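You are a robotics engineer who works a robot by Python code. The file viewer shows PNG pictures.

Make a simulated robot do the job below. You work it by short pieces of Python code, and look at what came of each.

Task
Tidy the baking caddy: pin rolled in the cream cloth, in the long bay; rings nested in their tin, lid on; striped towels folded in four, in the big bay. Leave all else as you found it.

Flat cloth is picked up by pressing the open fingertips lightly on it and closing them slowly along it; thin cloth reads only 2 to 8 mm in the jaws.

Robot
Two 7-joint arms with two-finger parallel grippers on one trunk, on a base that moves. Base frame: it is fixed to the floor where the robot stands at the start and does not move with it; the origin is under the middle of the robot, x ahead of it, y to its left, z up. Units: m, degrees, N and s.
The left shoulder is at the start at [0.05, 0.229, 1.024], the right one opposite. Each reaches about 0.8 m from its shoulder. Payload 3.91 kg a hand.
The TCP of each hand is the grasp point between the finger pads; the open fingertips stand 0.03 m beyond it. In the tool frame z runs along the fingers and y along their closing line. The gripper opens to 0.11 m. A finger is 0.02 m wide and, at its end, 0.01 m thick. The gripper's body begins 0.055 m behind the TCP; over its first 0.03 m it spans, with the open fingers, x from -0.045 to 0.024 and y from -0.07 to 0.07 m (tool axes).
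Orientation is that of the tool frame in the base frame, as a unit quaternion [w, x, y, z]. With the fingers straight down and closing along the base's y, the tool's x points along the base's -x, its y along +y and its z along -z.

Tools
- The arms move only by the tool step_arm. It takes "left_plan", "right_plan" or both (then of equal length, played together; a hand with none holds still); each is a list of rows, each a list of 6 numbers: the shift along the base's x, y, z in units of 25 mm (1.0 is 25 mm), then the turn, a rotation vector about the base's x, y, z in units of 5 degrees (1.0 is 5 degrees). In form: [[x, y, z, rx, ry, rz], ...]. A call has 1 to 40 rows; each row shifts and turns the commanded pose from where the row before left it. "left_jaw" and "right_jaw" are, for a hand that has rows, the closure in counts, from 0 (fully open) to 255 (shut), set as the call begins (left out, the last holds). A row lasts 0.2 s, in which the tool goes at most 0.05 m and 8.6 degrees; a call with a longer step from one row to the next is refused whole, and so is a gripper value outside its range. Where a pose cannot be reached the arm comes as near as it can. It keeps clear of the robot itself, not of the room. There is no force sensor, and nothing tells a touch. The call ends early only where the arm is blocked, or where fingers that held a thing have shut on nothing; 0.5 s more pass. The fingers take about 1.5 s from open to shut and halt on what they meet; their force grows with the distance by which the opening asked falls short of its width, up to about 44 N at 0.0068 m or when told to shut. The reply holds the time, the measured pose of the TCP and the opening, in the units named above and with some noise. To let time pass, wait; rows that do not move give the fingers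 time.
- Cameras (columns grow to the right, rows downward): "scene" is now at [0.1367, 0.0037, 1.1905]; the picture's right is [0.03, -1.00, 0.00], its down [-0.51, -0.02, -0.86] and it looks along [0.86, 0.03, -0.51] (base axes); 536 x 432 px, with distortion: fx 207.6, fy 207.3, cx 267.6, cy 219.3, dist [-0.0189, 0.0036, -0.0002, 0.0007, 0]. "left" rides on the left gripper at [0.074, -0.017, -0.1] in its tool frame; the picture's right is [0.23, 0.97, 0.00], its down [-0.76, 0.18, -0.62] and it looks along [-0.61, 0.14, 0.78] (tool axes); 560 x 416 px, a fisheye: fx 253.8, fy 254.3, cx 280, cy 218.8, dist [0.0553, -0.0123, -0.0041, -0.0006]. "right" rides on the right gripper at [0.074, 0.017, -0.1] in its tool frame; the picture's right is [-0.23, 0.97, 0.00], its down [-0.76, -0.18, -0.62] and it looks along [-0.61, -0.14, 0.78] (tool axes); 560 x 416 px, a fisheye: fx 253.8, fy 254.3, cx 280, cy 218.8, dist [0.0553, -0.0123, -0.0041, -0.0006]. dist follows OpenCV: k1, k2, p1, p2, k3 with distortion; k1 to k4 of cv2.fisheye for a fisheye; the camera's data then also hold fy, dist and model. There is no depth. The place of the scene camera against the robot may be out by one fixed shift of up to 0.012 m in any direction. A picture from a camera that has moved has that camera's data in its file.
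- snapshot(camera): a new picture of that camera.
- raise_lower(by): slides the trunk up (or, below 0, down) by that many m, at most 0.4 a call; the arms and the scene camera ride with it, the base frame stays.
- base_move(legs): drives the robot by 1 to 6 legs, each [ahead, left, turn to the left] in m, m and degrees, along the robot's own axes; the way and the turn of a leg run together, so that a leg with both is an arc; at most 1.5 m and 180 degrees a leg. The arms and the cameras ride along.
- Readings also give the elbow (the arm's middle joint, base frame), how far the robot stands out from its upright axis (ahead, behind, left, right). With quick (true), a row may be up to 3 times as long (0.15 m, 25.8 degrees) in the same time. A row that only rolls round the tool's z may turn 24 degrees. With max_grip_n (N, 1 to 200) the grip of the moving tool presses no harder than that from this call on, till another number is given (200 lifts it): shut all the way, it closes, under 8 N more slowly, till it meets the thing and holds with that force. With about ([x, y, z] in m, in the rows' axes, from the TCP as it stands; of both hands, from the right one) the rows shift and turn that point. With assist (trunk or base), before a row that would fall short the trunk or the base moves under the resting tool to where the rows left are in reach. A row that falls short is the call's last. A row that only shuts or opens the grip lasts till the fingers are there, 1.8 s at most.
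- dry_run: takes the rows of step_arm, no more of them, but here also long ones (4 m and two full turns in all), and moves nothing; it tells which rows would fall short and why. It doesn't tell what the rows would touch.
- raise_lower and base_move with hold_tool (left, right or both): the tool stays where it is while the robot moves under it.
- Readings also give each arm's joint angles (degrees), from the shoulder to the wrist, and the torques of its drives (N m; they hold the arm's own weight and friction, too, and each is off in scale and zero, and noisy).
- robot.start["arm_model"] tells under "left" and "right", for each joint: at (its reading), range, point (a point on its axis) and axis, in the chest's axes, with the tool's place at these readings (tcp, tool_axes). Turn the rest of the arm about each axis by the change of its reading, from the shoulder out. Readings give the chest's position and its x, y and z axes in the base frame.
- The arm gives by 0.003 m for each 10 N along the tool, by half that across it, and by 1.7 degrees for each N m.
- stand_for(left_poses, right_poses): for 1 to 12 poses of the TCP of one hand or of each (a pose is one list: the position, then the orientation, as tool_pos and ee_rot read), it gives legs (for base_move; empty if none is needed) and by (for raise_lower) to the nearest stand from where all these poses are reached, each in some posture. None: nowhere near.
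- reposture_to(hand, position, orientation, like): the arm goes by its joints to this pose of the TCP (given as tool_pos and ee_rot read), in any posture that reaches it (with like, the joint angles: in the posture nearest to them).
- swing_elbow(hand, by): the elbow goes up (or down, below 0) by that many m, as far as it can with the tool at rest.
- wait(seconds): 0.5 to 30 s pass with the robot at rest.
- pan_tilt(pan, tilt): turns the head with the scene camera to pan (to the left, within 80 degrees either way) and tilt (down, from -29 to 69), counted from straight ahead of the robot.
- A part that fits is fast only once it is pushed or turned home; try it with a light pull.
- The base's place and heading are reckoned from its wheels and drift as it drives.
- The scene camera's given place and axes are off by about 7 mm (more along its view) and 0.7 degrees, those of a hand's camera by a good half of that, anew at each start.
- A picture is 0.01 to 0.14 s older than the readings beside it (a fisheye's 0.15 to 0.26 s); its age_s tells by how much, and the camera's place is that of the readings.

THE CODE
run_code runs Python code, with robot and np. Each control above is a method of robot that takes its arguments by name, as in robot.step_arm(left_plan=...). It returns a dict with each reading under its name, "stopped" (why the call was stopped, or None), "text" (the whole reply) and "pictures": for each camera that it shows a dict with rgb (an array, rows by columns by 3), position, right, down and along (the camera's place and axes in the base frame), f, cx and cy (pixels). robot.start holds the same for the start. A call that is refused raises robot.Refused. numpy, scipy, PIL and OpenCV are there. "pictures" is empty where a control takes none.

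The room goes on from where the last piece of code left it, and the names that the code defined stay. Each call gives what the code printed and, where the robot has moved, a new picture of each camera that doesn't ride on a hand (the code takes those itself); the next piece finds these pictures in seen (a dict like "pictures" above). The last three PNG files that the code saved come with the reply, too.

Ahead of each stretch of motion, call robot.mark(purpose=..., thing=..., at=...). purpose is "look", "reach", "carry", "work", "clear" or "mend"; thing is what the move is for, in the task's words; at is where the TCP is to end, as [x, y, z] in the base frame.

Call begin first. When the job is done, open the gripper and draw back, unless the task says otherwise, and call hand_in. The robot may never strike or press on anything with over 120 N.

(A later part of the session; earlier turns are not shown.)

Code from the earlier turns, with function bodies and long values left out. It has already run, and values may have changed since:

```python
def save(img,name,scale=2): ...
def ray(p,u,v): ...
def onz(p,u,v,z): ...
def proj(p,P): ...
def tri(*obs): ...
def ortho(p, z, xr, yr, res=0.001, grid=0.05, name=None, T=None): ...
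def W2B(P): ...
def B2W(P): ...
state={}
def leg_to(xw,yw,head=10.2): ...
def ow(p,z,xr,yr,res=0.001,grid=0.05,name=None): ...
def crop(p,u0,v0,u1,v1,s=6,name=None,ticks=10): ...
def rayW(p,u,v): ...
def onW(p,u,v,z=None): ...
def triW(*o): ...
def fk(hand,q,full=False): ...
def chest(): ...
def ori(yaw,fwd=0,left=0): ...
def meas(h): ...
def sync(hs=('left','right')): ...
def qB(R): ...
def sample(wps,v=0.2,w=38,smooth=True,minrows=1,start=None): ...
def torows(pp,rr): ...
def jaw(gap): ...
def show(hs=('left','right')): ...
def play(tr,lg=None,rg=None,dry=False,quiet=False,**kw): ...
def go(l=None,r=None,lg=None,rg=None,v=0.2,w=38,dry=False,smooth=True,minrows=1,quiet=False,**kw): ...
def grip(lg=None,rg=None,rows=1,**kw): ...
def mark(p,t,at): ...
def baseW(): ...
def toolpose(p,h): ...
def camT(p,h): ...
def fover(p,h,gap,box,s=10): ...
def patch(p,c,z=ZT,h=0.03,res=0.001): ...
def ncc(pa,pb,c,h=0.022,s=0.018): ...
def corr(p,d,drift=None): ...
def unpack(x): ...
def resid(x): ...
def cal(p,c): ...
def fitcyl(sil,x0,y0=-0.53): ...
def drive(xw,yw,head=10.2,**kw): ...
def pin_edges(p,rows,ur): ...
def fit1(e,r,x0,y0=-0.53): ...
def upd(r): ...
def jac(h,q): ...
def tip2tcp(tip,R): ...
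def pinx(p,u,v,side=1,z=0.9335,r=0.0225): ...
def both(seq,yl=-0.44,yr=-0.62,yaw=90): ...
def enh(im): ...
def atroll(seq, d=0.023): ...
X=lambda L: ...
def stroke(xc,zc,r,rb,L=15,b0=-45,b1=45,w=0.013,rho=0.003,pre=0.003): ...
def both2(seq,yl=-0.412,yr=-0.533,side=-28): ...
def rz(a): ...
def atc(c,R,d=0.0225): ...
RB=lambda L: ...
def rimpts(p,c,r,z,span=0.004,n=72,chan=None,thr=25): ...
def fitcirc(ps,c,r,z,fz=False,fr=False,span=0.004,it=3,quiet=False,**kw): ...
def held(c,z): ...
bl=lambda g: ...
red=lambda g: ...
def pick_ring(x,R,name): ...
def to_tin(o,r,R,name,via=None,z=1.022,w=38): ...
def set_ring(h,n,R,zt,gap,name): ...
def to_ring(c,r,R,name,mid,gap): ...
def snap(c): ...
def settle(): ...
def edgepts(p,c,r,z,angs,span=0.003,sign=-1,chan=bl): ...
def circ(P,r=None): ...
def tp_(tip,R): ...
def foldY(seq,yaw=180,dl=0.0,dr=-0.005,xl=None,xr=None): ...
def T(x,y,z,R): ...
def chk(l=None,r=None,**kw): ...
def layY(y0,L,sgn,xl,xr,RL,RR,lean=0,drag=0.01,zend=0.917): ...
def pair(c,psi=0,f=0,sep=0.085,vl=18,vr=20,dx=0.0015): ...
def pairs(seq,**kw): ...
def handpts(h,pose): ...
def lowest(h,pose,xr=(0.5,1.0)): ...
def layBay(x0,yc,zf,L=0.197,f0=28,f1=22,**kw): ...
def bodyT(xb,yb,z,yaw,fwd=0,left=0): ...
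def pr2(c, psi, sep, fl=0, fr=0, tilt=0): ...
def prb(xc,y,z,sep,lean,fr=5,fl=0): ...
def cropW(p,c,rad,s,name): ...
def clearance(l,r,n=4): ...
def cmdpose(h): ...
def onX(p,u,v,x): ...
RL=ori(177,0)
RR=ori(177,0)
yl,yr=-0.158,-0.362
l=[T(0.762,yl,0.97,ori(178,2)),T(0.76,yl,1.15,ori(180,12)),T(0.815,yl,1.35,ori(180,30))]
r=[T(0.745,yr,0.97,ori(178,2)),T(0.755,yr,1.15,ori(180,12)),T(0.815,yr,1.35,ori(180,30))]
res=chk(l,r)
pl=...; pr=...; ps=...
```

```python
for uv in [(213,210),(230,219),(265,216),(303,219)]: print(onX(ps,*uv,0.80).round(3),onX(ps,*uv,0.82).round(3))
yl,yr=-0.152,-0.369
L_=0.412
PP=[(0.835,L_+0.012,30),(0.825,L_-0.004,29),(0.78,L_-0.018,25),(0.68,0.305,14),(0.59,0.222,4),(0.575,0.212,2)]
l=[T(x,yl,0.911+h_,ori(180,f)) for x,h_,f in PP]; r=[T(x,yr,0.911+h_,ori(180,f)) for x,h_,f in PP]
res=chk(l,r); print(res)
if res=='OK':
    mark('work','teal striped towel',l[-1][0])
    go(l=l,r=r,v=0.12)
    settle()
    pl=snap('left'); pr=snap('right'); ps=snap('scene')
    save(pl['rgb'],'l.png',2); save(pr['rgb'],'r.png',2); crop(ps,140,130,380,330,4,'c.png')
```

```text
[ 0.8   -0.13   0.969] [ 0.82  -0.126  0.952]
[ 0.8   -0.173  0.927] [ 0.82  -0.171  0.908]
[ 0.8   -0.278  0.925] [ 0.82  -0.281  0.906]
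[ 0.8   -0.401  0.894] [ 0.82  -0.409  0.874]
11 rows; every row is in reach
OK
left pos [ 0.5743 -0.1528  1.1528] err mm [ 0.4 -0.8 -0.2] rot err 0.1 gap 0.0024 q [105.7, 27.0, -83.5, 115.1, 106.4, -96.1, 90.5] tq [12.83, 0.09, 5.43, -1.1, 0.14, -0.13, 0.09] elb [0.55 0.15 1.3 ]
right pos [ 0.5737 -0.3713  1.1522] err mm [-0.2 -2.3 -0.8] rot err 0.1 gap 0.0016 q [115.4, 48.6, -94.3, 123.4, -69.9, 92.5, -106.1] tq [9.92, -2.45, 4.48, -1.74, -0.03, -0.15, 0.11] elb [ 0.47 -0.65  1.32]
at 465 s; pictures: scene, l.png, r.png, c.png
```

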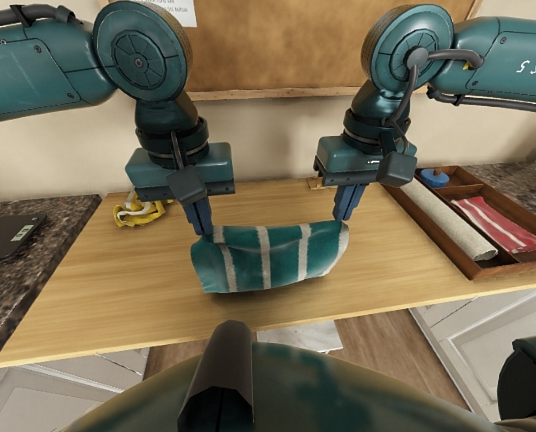

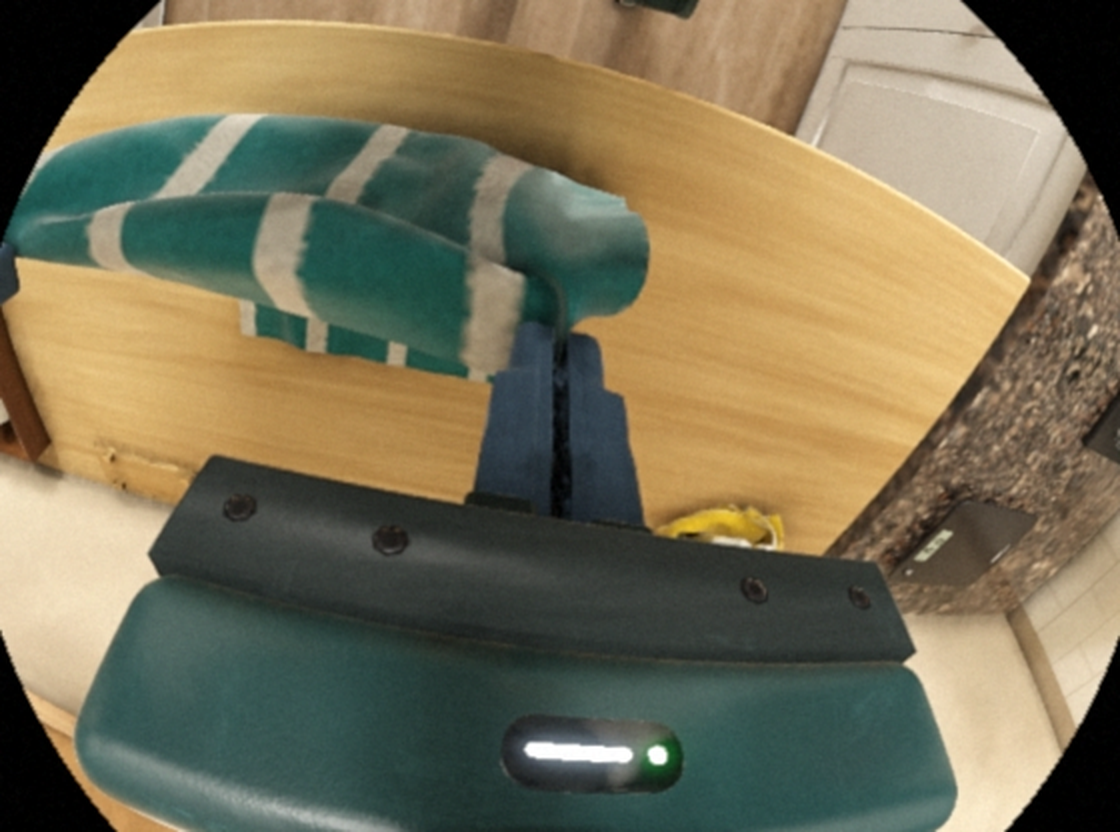

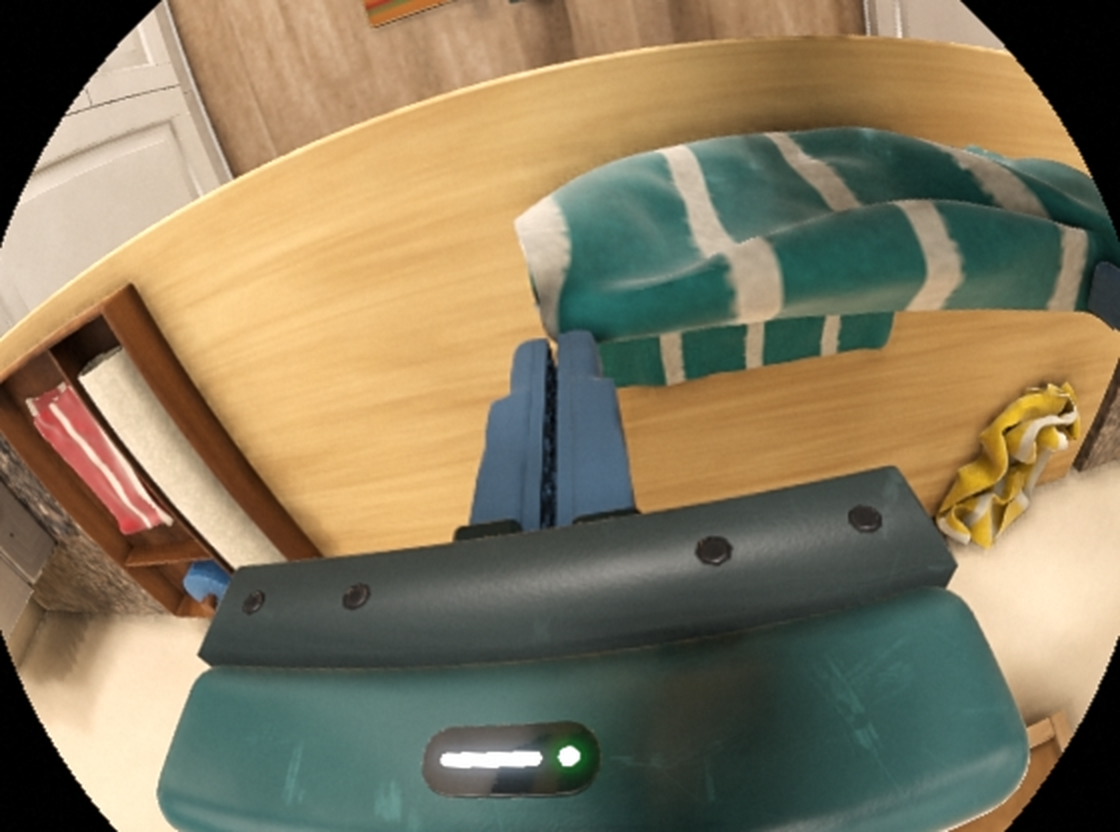

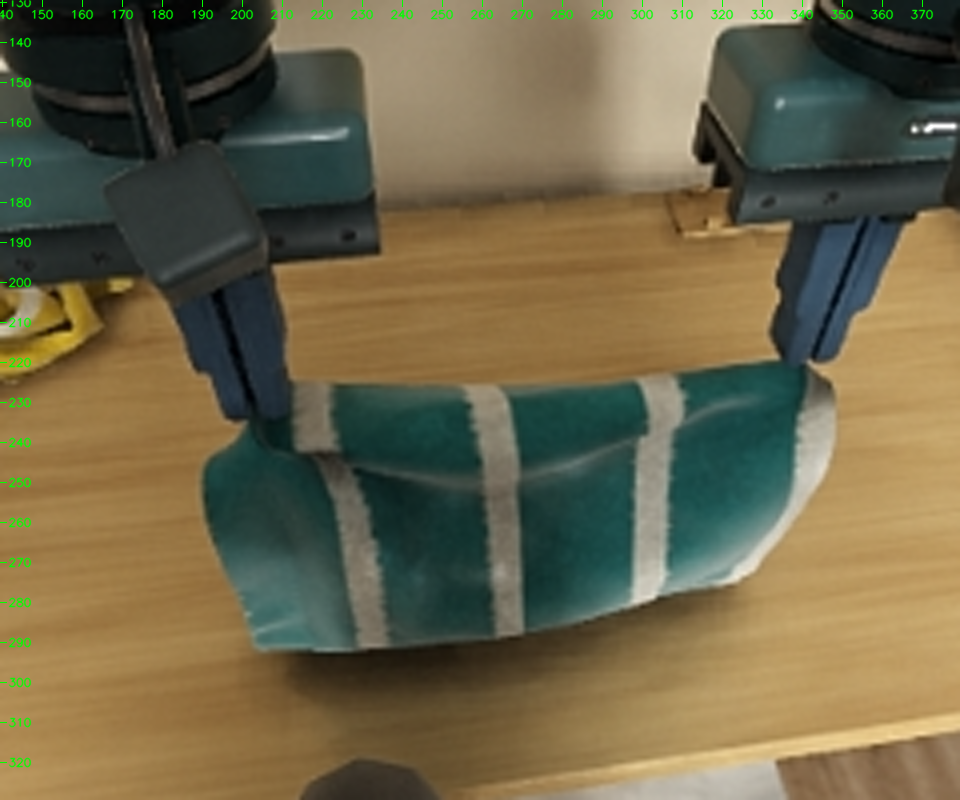

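```python
ow(pl,0.911,(0.52,0.88),(-0.46,-0.06),res=0.0005,grid=0.02,name='a.png'); ow(pr,0.911,(0.52,0.88),(-0.46,-0.06),res=0.0005,grid=0.02,name='b.png')
```

```text
at 465 s; pictures: a.png, b.png
```

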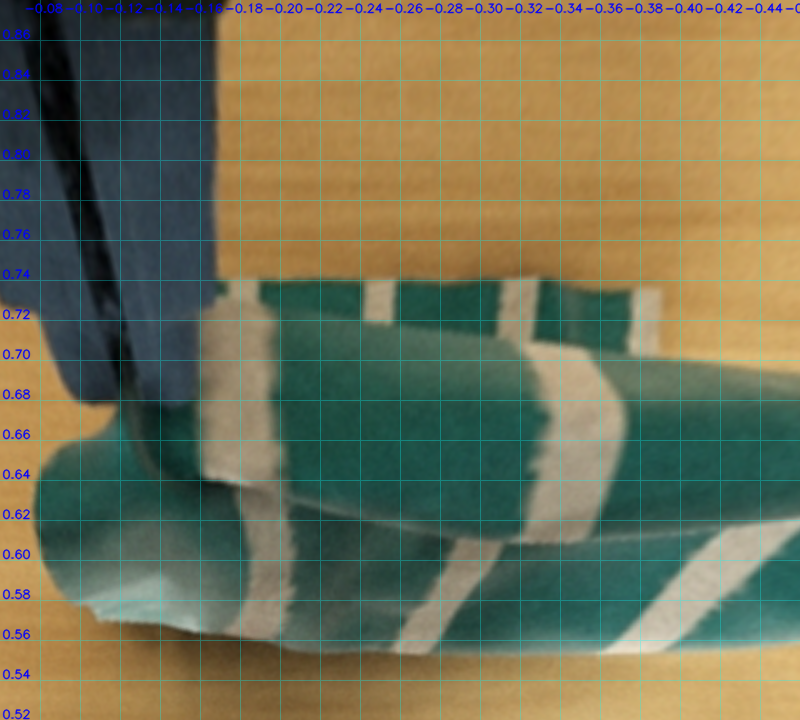

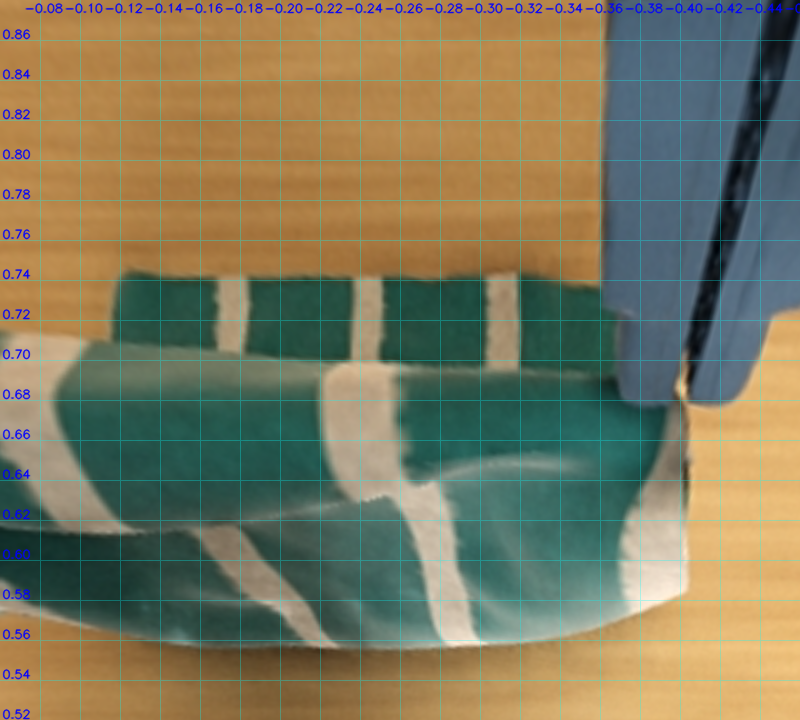

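```python
PP=[(0.585,0.167,0),(0.64,0.102,-3),(0.70,0.042,-6),(0.715,0.026,-8)]
l=[T(x,yl,0.911+h_,ori(180,f)) for x,h_,f in PP]; r=[T(x-0.003,yr,0.911+h_,ori(180,f)) for x,h_,f in PP]
res=chk(l,r); print(res)
if res=='OK':
    go(l=l,r=r,v=0.10)
    settle()
    pl=snap('left'); pr=snap('right'); ps=snap('scene')
    save(pl['rgb'],'l.png',2); save(pr['rgb'],'r.png',2); ow(ps,0.912,(0.48,0.88),(-0.47,-0.02),res=0.0005,name='a.png')
```

```text
9 rows; every row is in reach
OK
left pos [ 0.7193 -0.1532  0.9661] err mm [ 0.2 -1.2 -0.6] rot err 0.2 gap 0.0024 q [84.5, 16.9, -95.1, 75.4, 93.3, -86.2, 59.0] tq [16.39, 0.81, 5.41, 0.73, 0.01, -0.34, 0.01] elb [0.58 0.09 1.2 ]
right pos [ 0.7166 -0.3706  0.9663] err mm [ 0.4 -1.6 -0.4] rot err 0.2 gap 0.0016 q [90.6, 31.8, -104.1, 83.2, -81.4, 81.5, -131.0] tq [15.48, 0.09, 4.88, -0.53, -0.03, 0.13, 0.05] elb [ 0.54 -0.58  1.23]
at 469 s; pictures: scene, l.png, r.png, a.png
```

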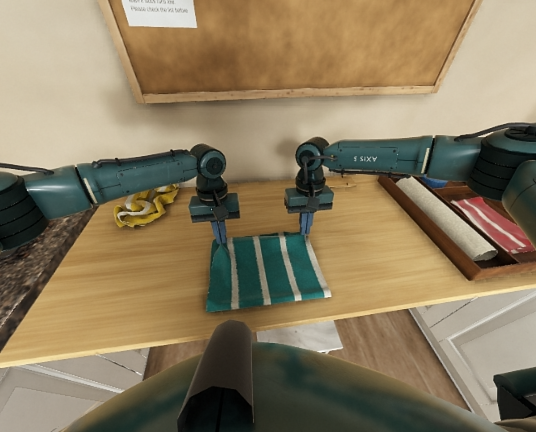

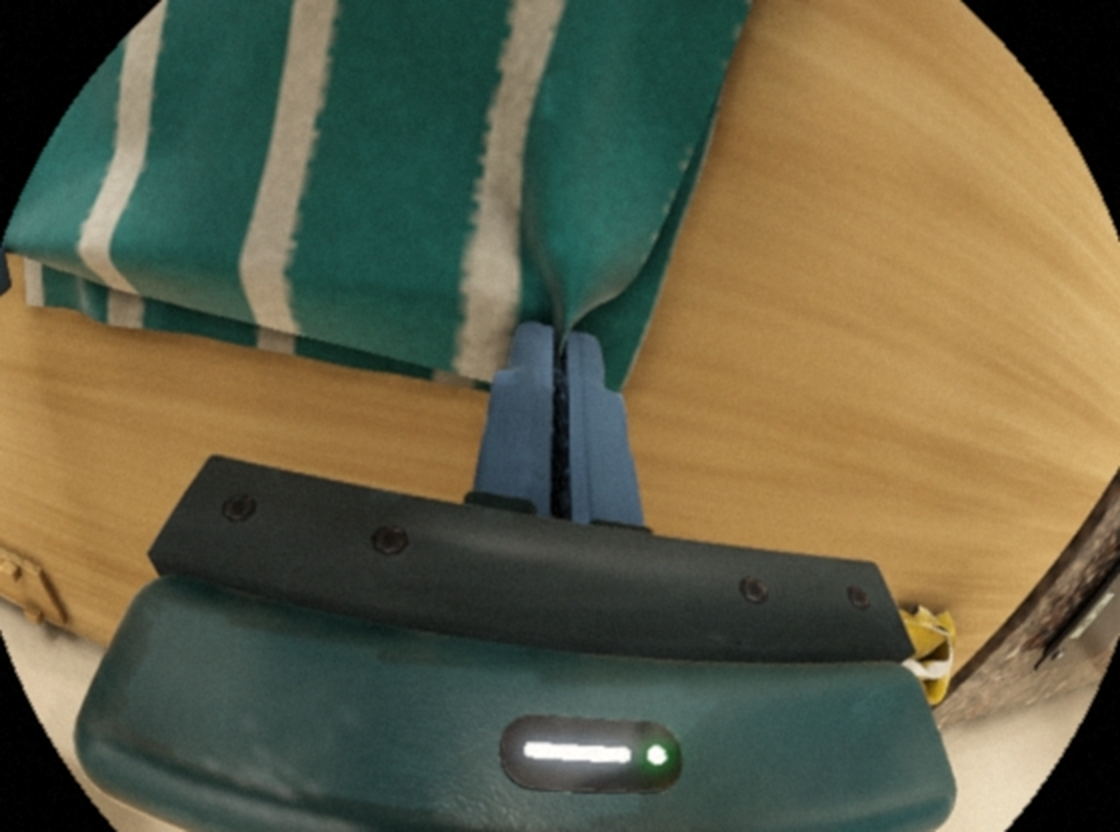

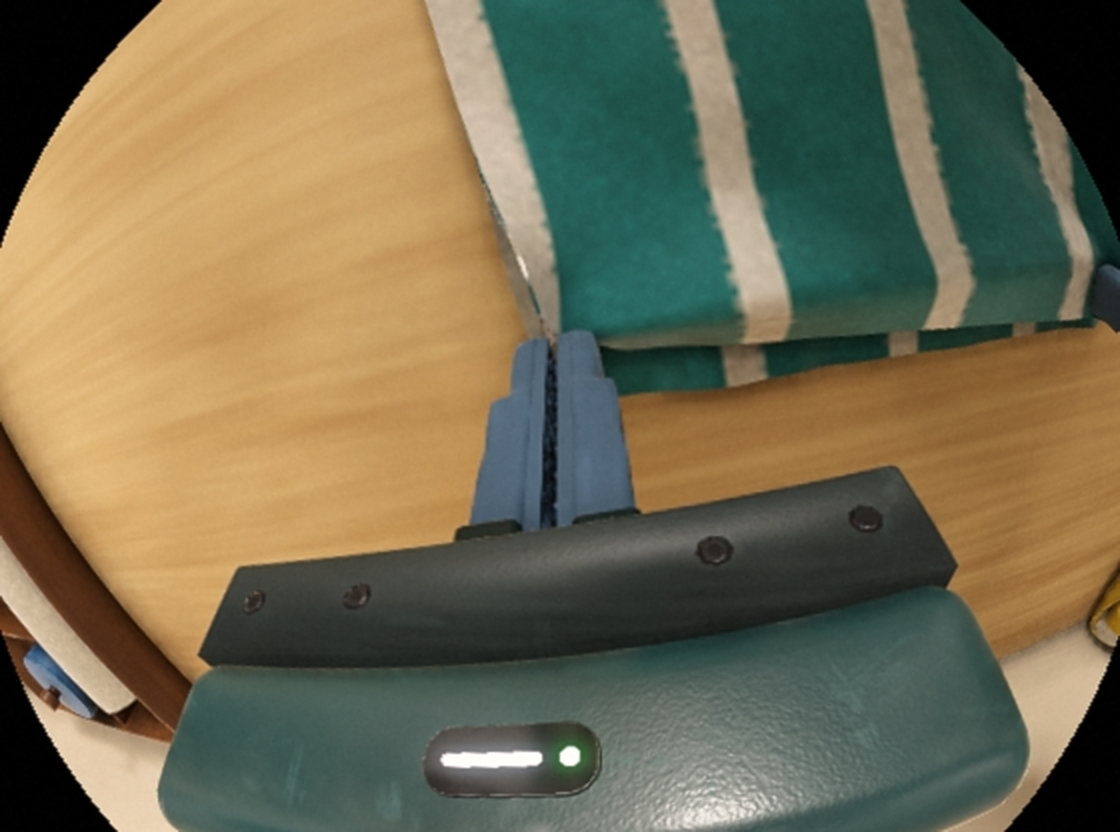

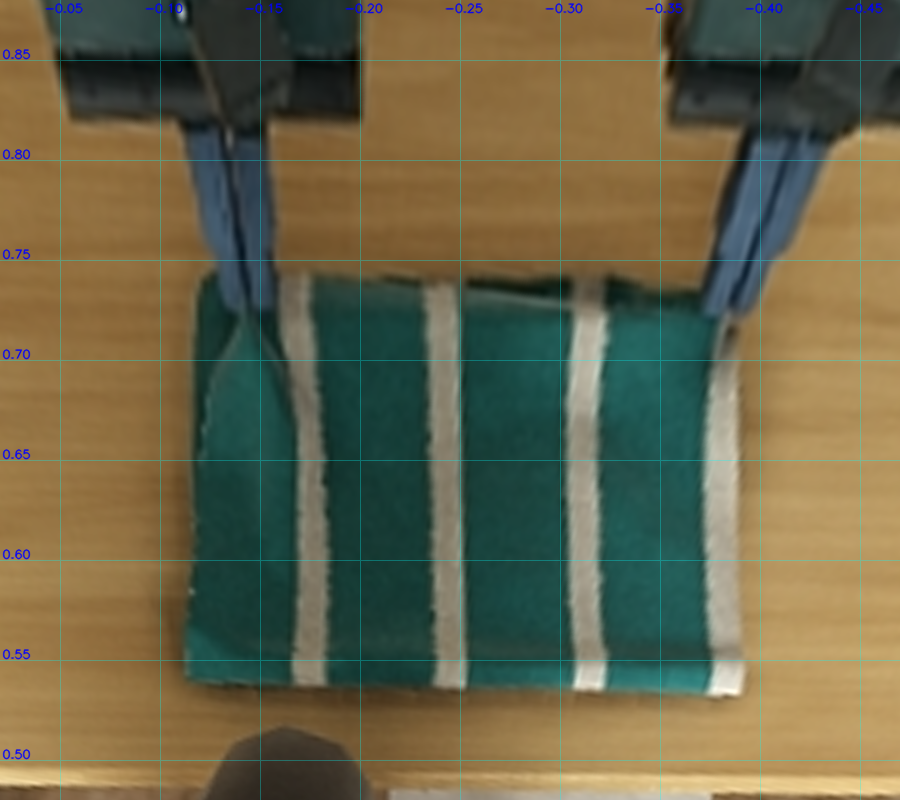

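```python
go(l=[T(0.734,yl,0.9175,ori(180,-6))],r=[T(0.733,yr,0.9175,ori(180,-6))],v=0.06,quiet=True)
mark('clear','teal striped towel',np.array([0.72,-0.15,0.98]))
grip(lg=0.03,rg=0.03)
RL=ori(180,0); RR=ori(180,2)
l=[T(0.734,yl,0.96,ori(180,-4)),T(0.60,-0.17,0.975,RL),T(0.553,-0.252,0.95,RL)]
r=[T(0.733,yr,0.96,ori(180,-4)),T(0.735,-0.34,0.97,RR),T(0.722,-0.250,0.945,RR)]
res=chk(l,r); print(res,clearance(l,r))
if res=='OK':
    mark('reach','teal striped towel',l[-1][0])
    go(l=l,r=r,lg=0.06,rg=0.06,v=0.15)
    settle()
    pl=snap('left'); pr=snap('right'); ps=snap('scene')
    ow(pl,0.914,(0.49,0.66),(-0.43,-0.08),res=0.0004,grid=0.02,name='a.png'); ow(pr,0.913,(0.62,0.79),(-0.43,-0.08),res=0.0004,grid=0.02,name='b.png')
```

```text
left pos [ 0.738  -0.153   0.9471] err mm [ 0.8 -1.  -0.2] rot err 0.2 gap 0.0304 q [82.8, 15.1, -95.6, 70.3, 91.1, -83.9, 56.1] tq [16.22, -0.96, 5.52, 0.61, 0.16, -0.13, 0.01] elb [0.58 0.08 1.19]
right pos [ 0.7365 -0.371   0.9471] err mm [ 0.4 -2.  -0.2] rot err 0.4 gap 0.0304 q [88.4, 29.6, -104.5, 78.1, -83.4, 78.9, -133.8] tq [15.1, -0.3, 5.07, -0.19, 0.14, -0.04, 0.06] elb [ 0.55 -0.57  1.21]
9 rows; every row is in reach
OK 0.012
left pos [ 0.5538 -0.2537  0.98  ] err mm [ 0.8 -1.7  0. ] rot err 0.4 gap 0.0604 q [87.8, 7.4, -97.8, 106.2, 85.8, -83.0, 100.2] tq [12.25, 0.45, 5.92, 0.77, 0.03, -0.03, -0.04] elb [0.59 0.04 1.21]
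right pos [ 0.721  -0.2517  0.9747] err mm [ 0.1 -1.7 -0.3] rot err 0.3 gap 0.0596 q [92.3, 16.9, -104.0, 83.0, -87.8, 76.1, -115.2] tq [14.77, -0.68, 4.87, -0.5, -0.06, -0.16, -0.03] elb [ 0.57 -0.51  1.23]
at 474 s; pictures: scene, a.png, b.png
```

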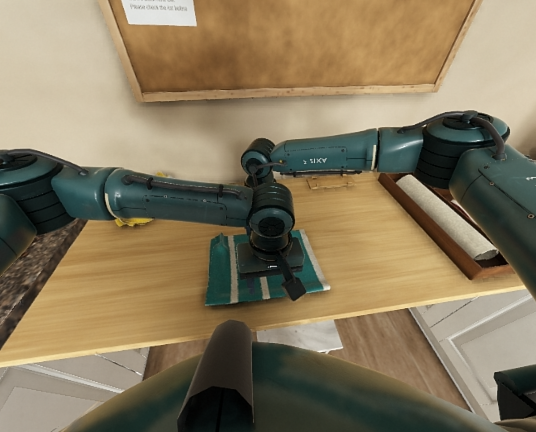

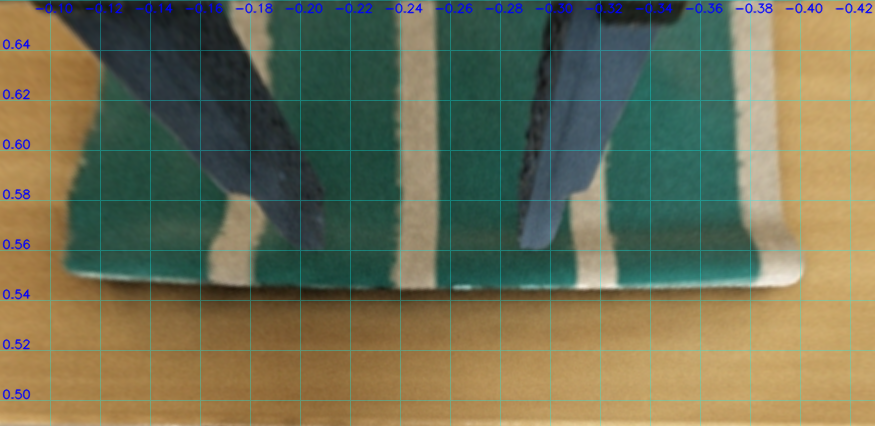

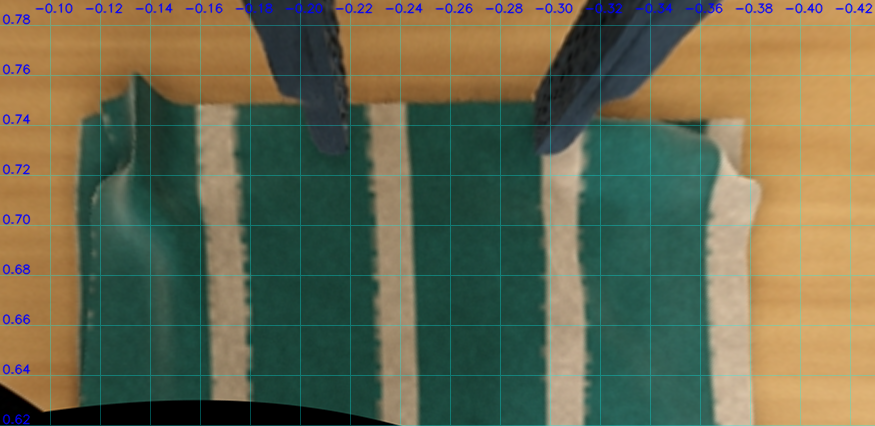

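```python
RL=ori(180,1); RR=ori(180,0)
l=[T(0.559,-0.259,0.93,RL),T(0.559,-0.259,0.9107,RL)]; r=[T(0.727,-0.2485,0.93,RR),T(0.727,-0.2485,0.9105,RR)]
res=chk(l,r); print(res,clearance(l,r))
if res=='OK':
    go(l=l,r=r,v=0.05)
    grip(lg=0,rg=0,max_grip_n=7.5)
    grip(lg=0,rg=0,max_grip_n=35)
    if min(state['left_finger_gap'],state['right_finger_gap'])>0.0025:
        mark('carry','teal striped towel',T(0.56,-0.259,0.965,RL)[0])
        go(l=[T(0.56,-0.259,0.965,RL)],r=[T(0.728,-0.2485,0.965,RR)],v=0.08)
    settle()
    pl=snap('left'); pr=snap('right'); ps=snap('scene')
    save(pl['rgb'],'l.png',2); save(pr['rgb'],'r.png',2); crop(ps,200,210,340,320,7,'c.png')
```

```text
4 rows; every row is in reach
OK 0.027
left pos [ 0.5588 -0.2601  0.9435] err mm [ 0.3 -1.1  2.8] rot err 0.4 gap 0.0602 q [84.2, 6.0, -101.2, 103.5, 80.3, -79.8, 99.8] tq [10.32, -0.68, 4.01, 1.06, -0.01, 0.16, -0.05] elb [0.58 0.03 1.19]
right pos [ 0.7276 -0.2503  0.9425] err mm [ 0.6 -1.8  2. ] rot err 0.3 gap 0.0596 q [88.4, 14.8, -104.9, 77.5, -88.1, 74.6, -118.4] tq [12.53, -1.41, 3.88, -0.52, 0.02, -0.36, 0.0] elb [ 0.57 -0.5   1.21]
left pos [ 0.559  -0.2613  0.9434] err mm [ 0.5 -2.3  2.7] rot err 0.2 gap 0.0112 q [84.0, 5.7, -101.0, 102.9, 80.6, -80.2, 99.6] tq [10.68, -0.18, 3.63, 0.74, 0.14, -0.17, -0.01] elb [0.58 0.03 1.19]
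right pos [ 0.7276 -0.2501  0.9426] err mm [ 0.6 -1.6  2.1] rot err 0.2 gap 0.0124 q [88.4, 14.8, -104.8, 77.5, -88.1, 74.7, -118.2] tq [13.53, -0.67, 4.27, -0.36, 0.07, -0.19, 0.06] elb [ 0.57 -0.5   1.21]
left pos [ 0.5589 -0.261   0.9434] err mm [ 0.4 -2.   2.7] rot err 0.4 gap 0.008 q [84.0, 5.9, -101.0, 103.3, 80.2, -80.0, 99.8] tq [10.96, -1.03, 2.95, 0.51, 0.06, -0.28, 0.09] elb [0.59 0.03 1.19]
right pos [ 0.7274 -0.2499  0.9426] err mm [ 0.4 -1.4  2.1] rot err 0.3 gap 0.01 q [88.5, 14.9, -104.8, 77.7, -88.3, 74.6, -118.1] tq [13.69, -0.01, 4.24, -0.48, 0.03, 0.05, 0.06] elb [ 0.57 -0.5   1.21]
left pos [ 0.5595 -0.2596  0.9953] err mm [-0.  -0.6  0.3] rot err 0.1 gap 0.0032 q [88.3, 6.7, -95.8, 105.3, 85.8, -84.9, 99.7] tq [12.68, -0.19, 6.23, 1.1, 0.16, -0.08, -0.03] elb [0.59 0.04 1.21]
right pos [ 0.7277 -0.2508  0.995 ] err mm [-0.3 -2.3  0. ] rot err 0.2 gap 0.01 q [93.7, 16.0, -102.8, 79.9, -84.4, 78.9, -117.9] tq [15.45, -0.3, 5.33, -0.71, 0.07, -0.01, 0.03] elb [ 0.57 -0.5   1.24]
at 484 s; pictures: scene, l.png, r.png, c.png
```

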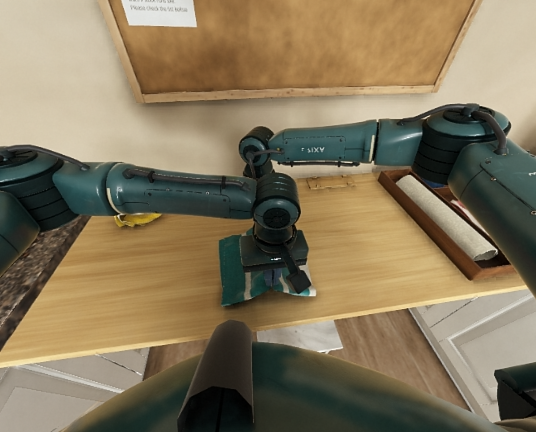

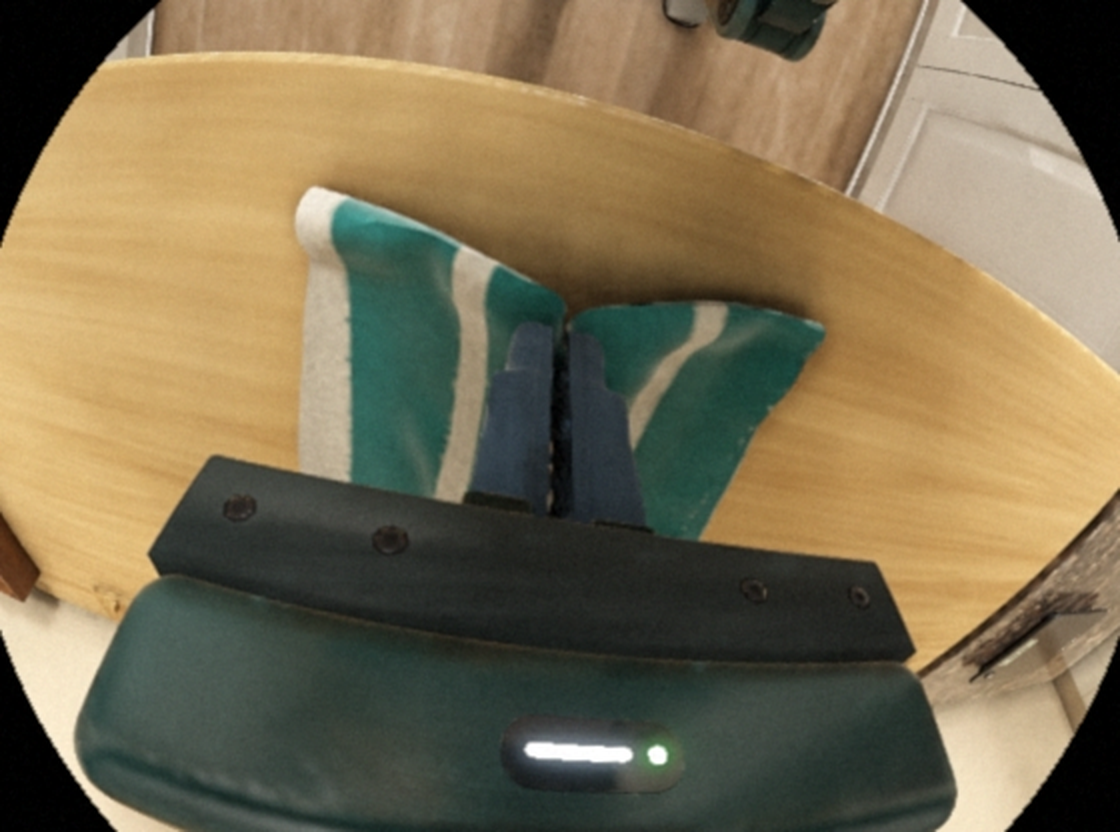

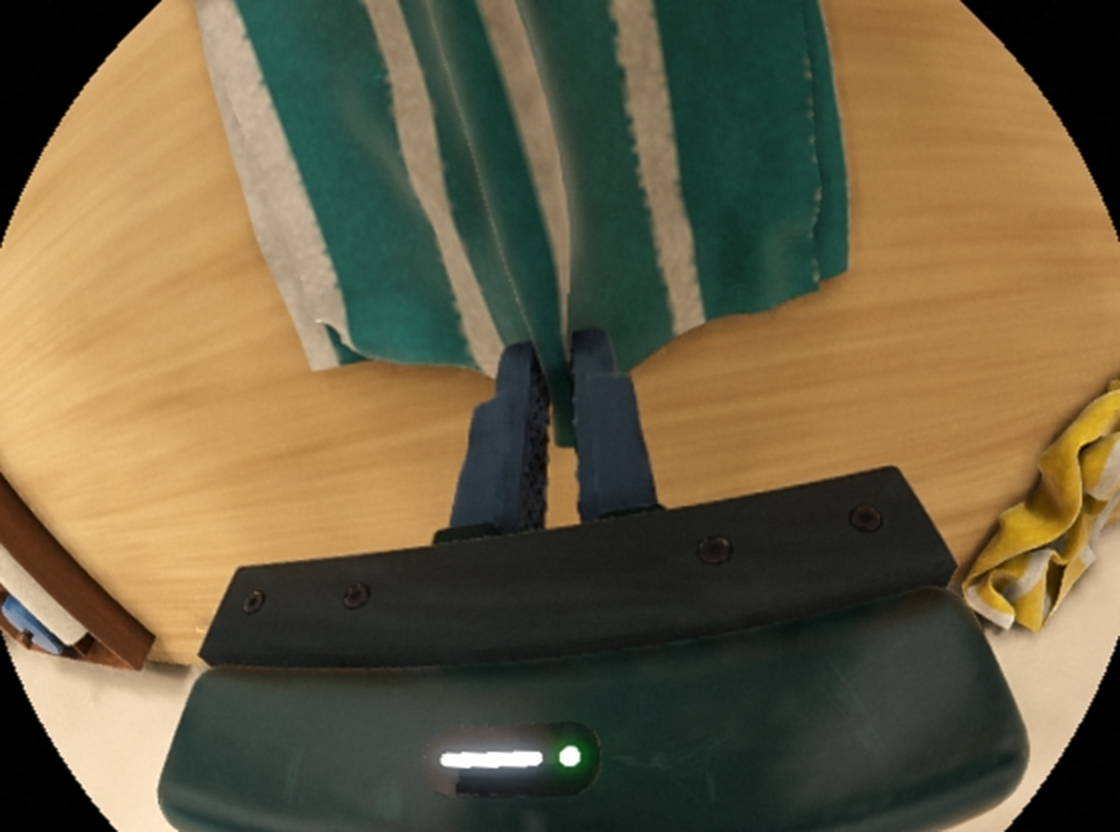

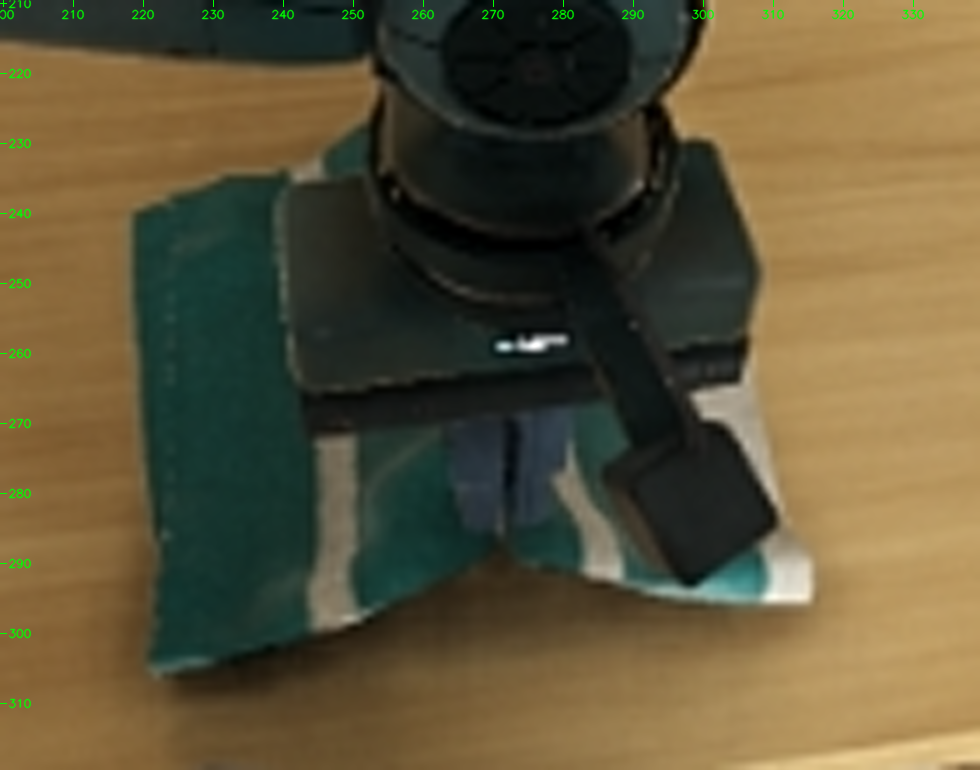

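```python
a1=pr2((0.66,-0.27,1.05),5,0.1685,1,2); a2=pr2((0.715,-0.37,1.14),8,0.1685,0,4)
l=[a1[0],a2[0]]; r=[a1[1],a2[1]]
res=chk(l,r); print(res,clearance(l,r))
if res=='OK':
    go(l=l,r=r,v=0.16)
    settle()
    pl=snap('left'); pr=snap('right'); ps=snap('scene')
    save(pl['rgb'],'l.png',2); save(pr['rgb'],'r.png',2); crop(ps,240,130,400,290,6,'c.png')
```

```text
8 rows; every row is in reach
OK 0.022
left pos [ 0.6319 -0.3828  1.1706] err mm [ 0.3 -1.1  0.6] rot err 0.4 gap 0.0032 q [104.9, -19.5, -81.3, 55.6, 99.4, -100.8, 85.7] tq [13.54, 1.97, 4.8, -0.55, 0.05, -0.11, 0.02] elb [ 0.55 -0.1   1.3 ]
right pos [ 0.7968 -0.361   1.1699] err mm [ 0.4 -2.4 -0. ] rot err 0.2 gap 0.01 q [107.6, 23.6, -95.4, 64.9, -78.2, 95.2, -147.5] tq [16.05, -0.68, 4.71, -0.96, -0.07, -0.15, 0.05] elb [ 0.55 -0.54  1.31]
at 487 s; pictures: scene, l.png, r.png, c.png
```

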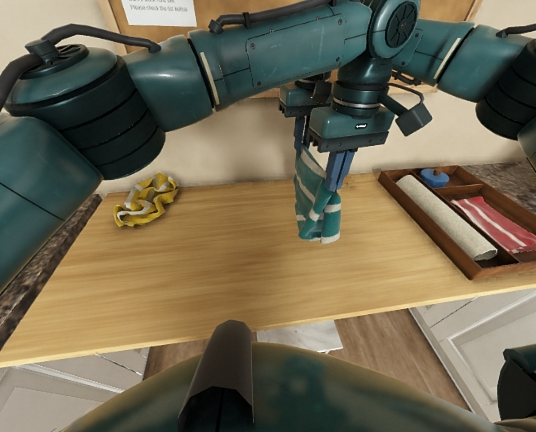

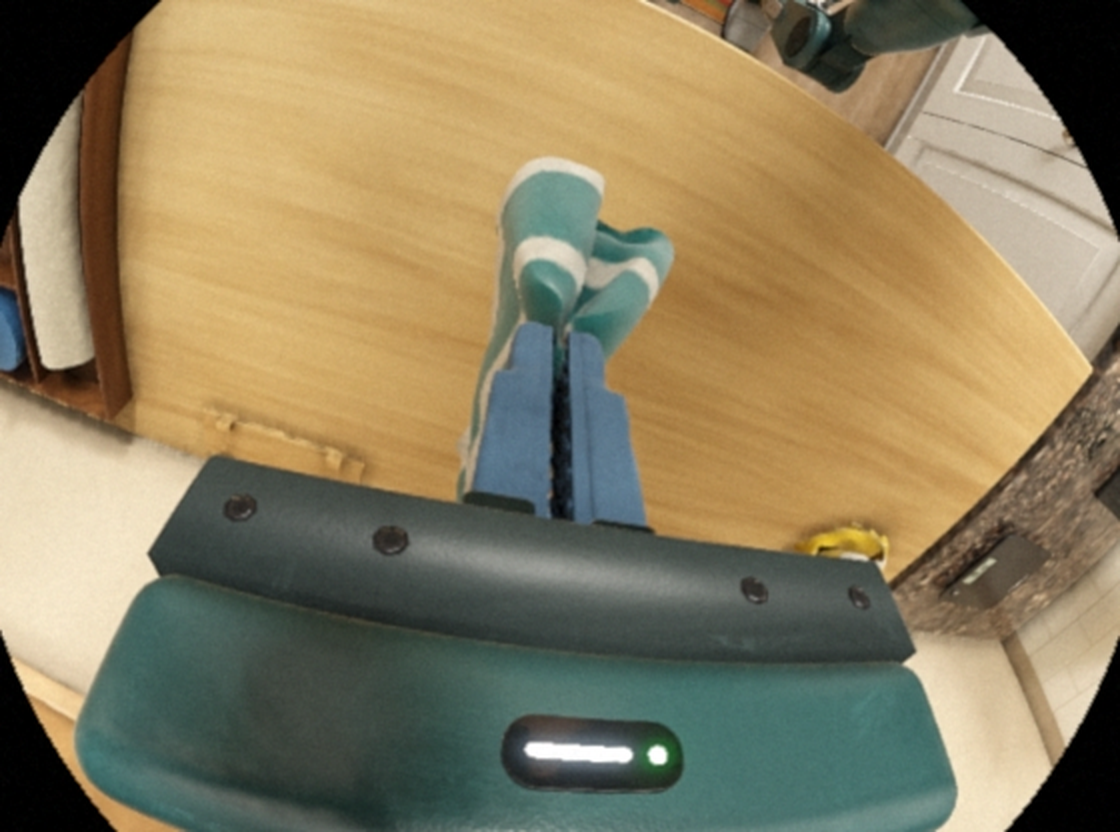

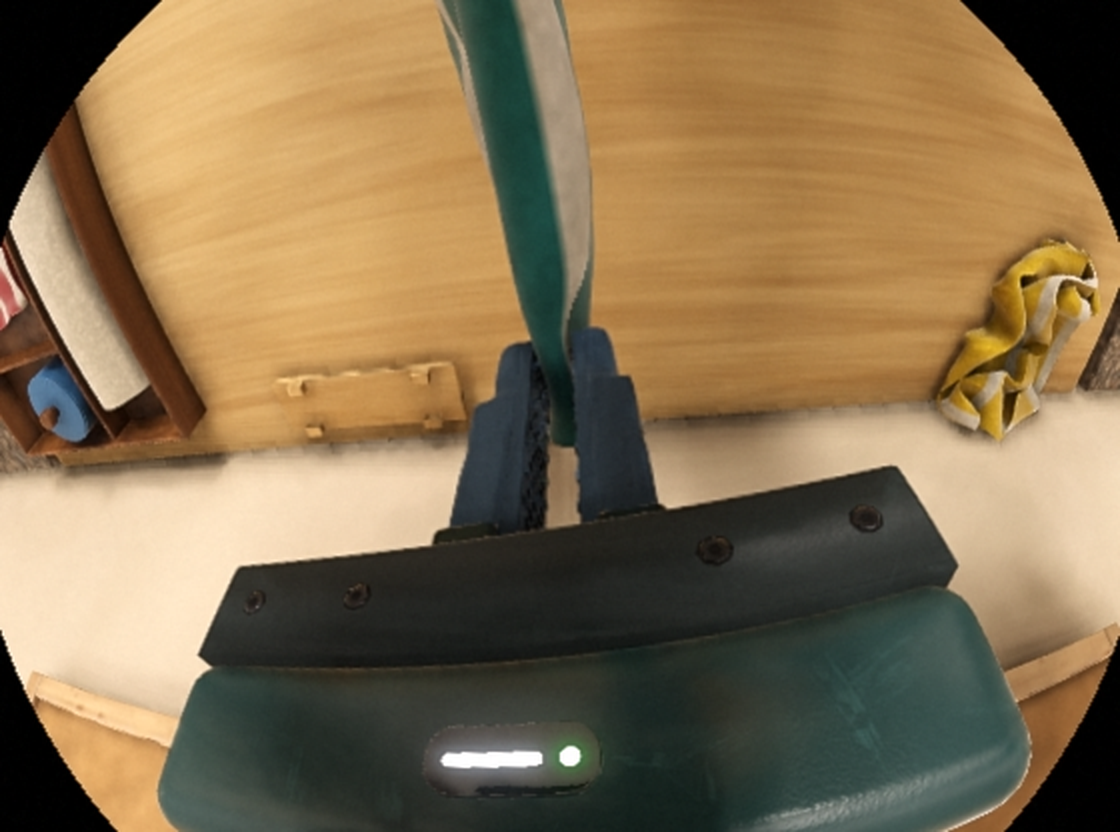

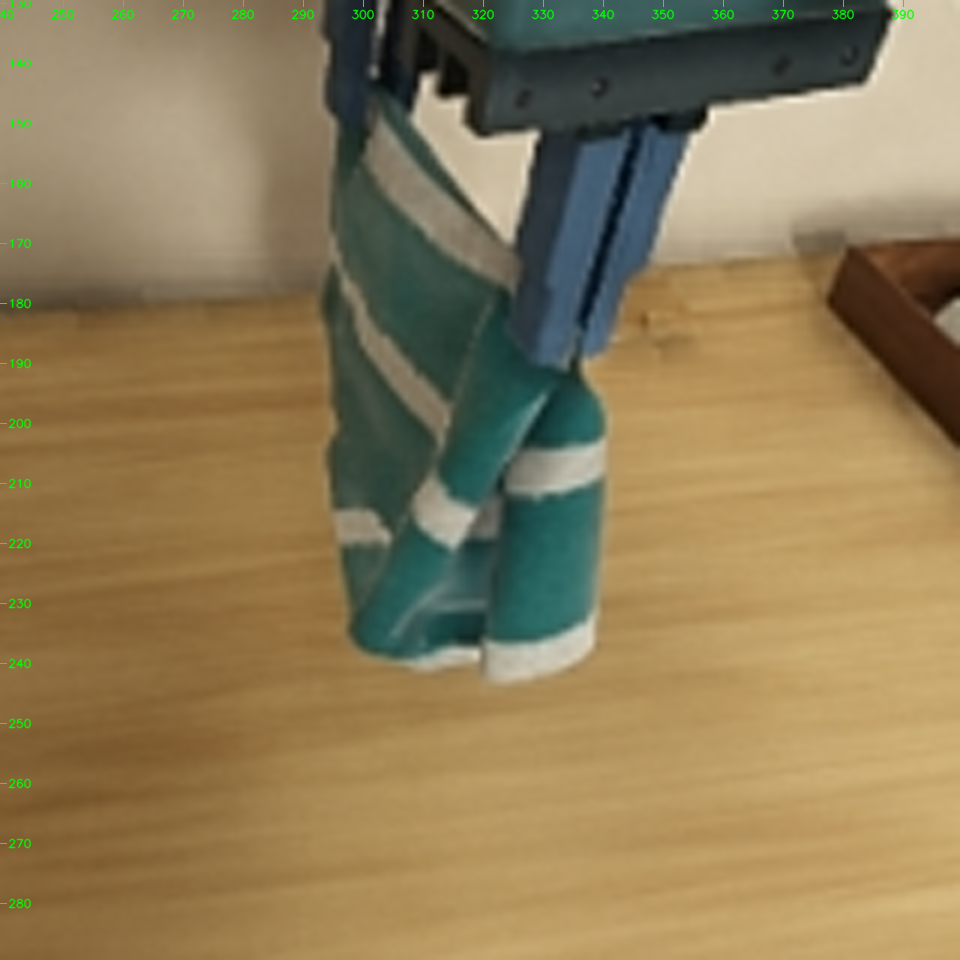

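```python
seq=[pr2((0.68,-0.28,1.17),-30,0.1685,0,3),pr2((0.64,-0.19,1.19),-65,0.1685,0,2),pr2((0.62,-0.135,1.20),-90,0.1685,0,0)]
l=[a_[0] for a_ in seq]; r=[a_[1] for a_ in seq]
res=chk(l,r); print(res,clearance(l,r))
if res=='OK':
    mark('mend','teal striped towel',l[-1][0])
    go(l=l,r=r,v=0.16,w=42)
    settle()
    pl=snap('left'); pr=snap('right'); ps=snap('scene')
    save(pl['rgb'],'l.png',1); save(pr['rgb'],'r.png',1); crop(ps,90,110,290,290,5,'c.png')
```

```text
15 rows; every row is in reach
OK 0.014
left pos [ 0.6196 -0.0526  1.2304] err mm [-0.4 -1.9  0.4] rot err 0.3 gap 0.0032 q [116.2, 40.9, -85.7, 105.3, 115.3, -104.6, -20.5] tq [12.28, -0.15, 4.35, -2.11, -0.35, -1.17, -0.03] elb [0.5  0.21 1.34]
right pos [ 0.6196 -0.22    1.2292] err mm [-0.4 -0.8 -0.8] rot err 0.4 gap 0.0098 q [125.2, 16.2, -97.3, 92.1, -56.2, 91.8, -16.7] tq [11.96, 1.85, 4.08, -2.86, -0.21, 0.8, 0.0] elb [ 0.52 -0.5   1.4 ]
at 492 s; pictures: scene, l.png, r.png, c.png
```

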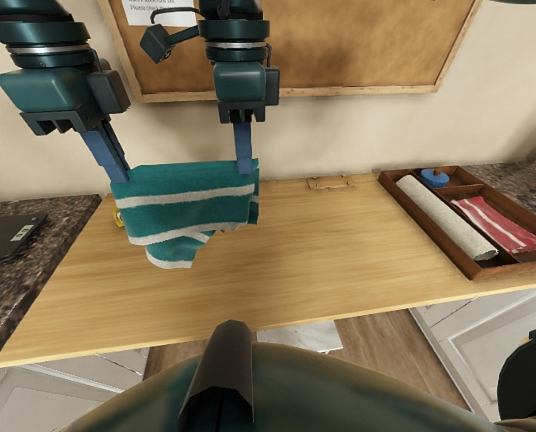

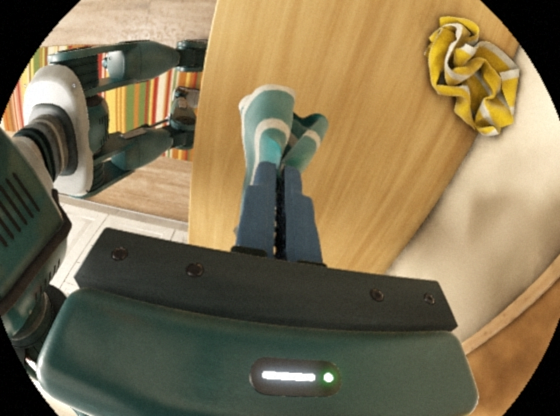

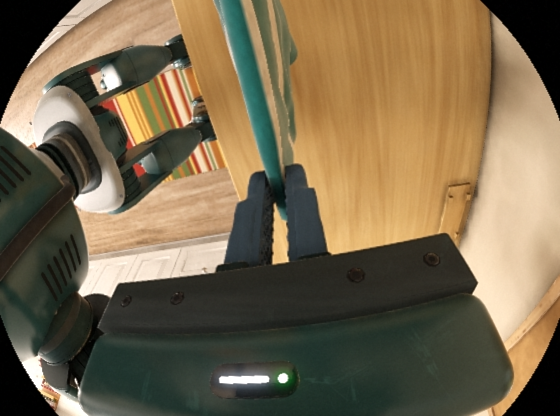

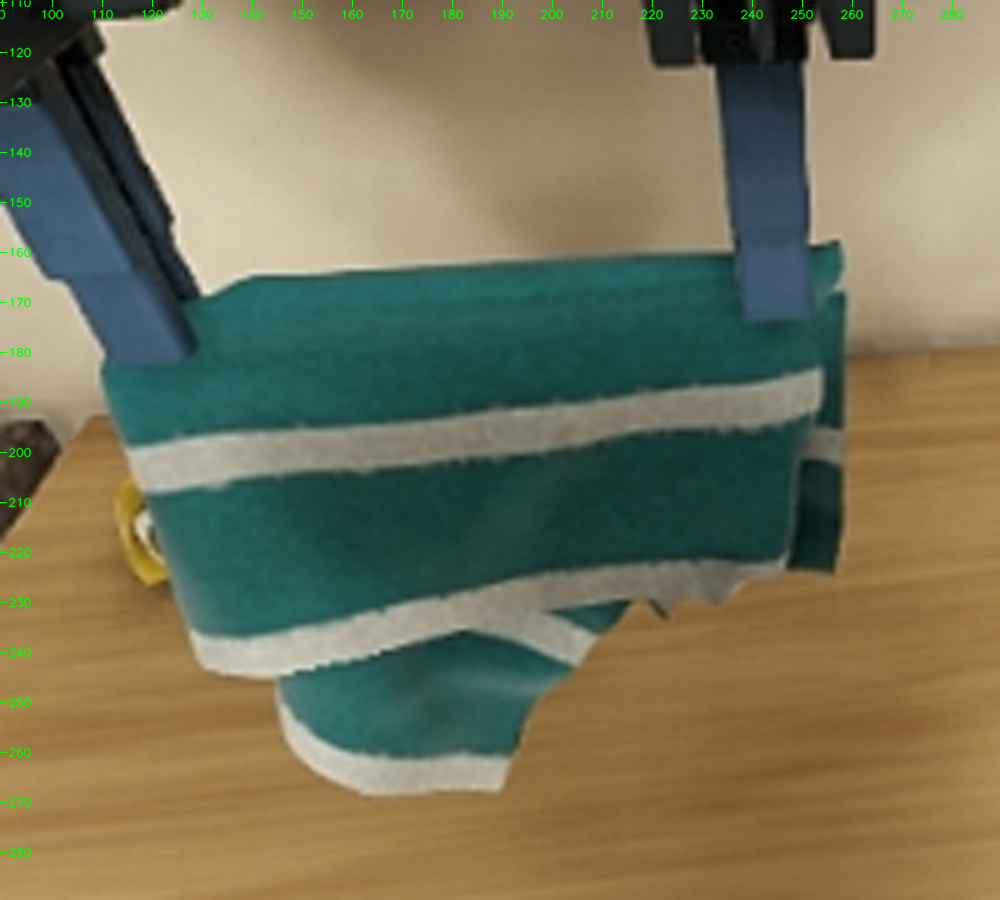

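```python
show()
ps=snap('scene'); pl=snap('left'); pr=snap('right')
save(ps['rgb'],'s.png',2); save(pl['rgb'],'l.png',2); save(pr['rgb'],'r.png',2)
```

```text
left pos [ 0.6195 -0.0525  1.2305] err mm [-0.5 -1.8  0.5] rot err 0.3 gap 0.0032 q [116.2, 40.9, -85.7, 105.3, 115.3, -104.6, -20.5] tq [11.89, -0.31, 4.45, -1.88, -0.3, -1.06, 0.04] elb [0.5  0.21 1.34]
right pos [ 0.6194 -0.2198  1.229 ] err mm [-0.6 -0.5 -1. ] rot err 0.4 gap 0.0098 q [125.1, 16.2, -97.3, 92.1, -56.2, 91.7, -16.7] tq [12.26, 1.9, 3.95, -2.9, -0.26, 0.92, 0.0] elb [ 0.52 -0.5   1.4 ]
at 492 s; pictures: s.png, l.png, r.png
```

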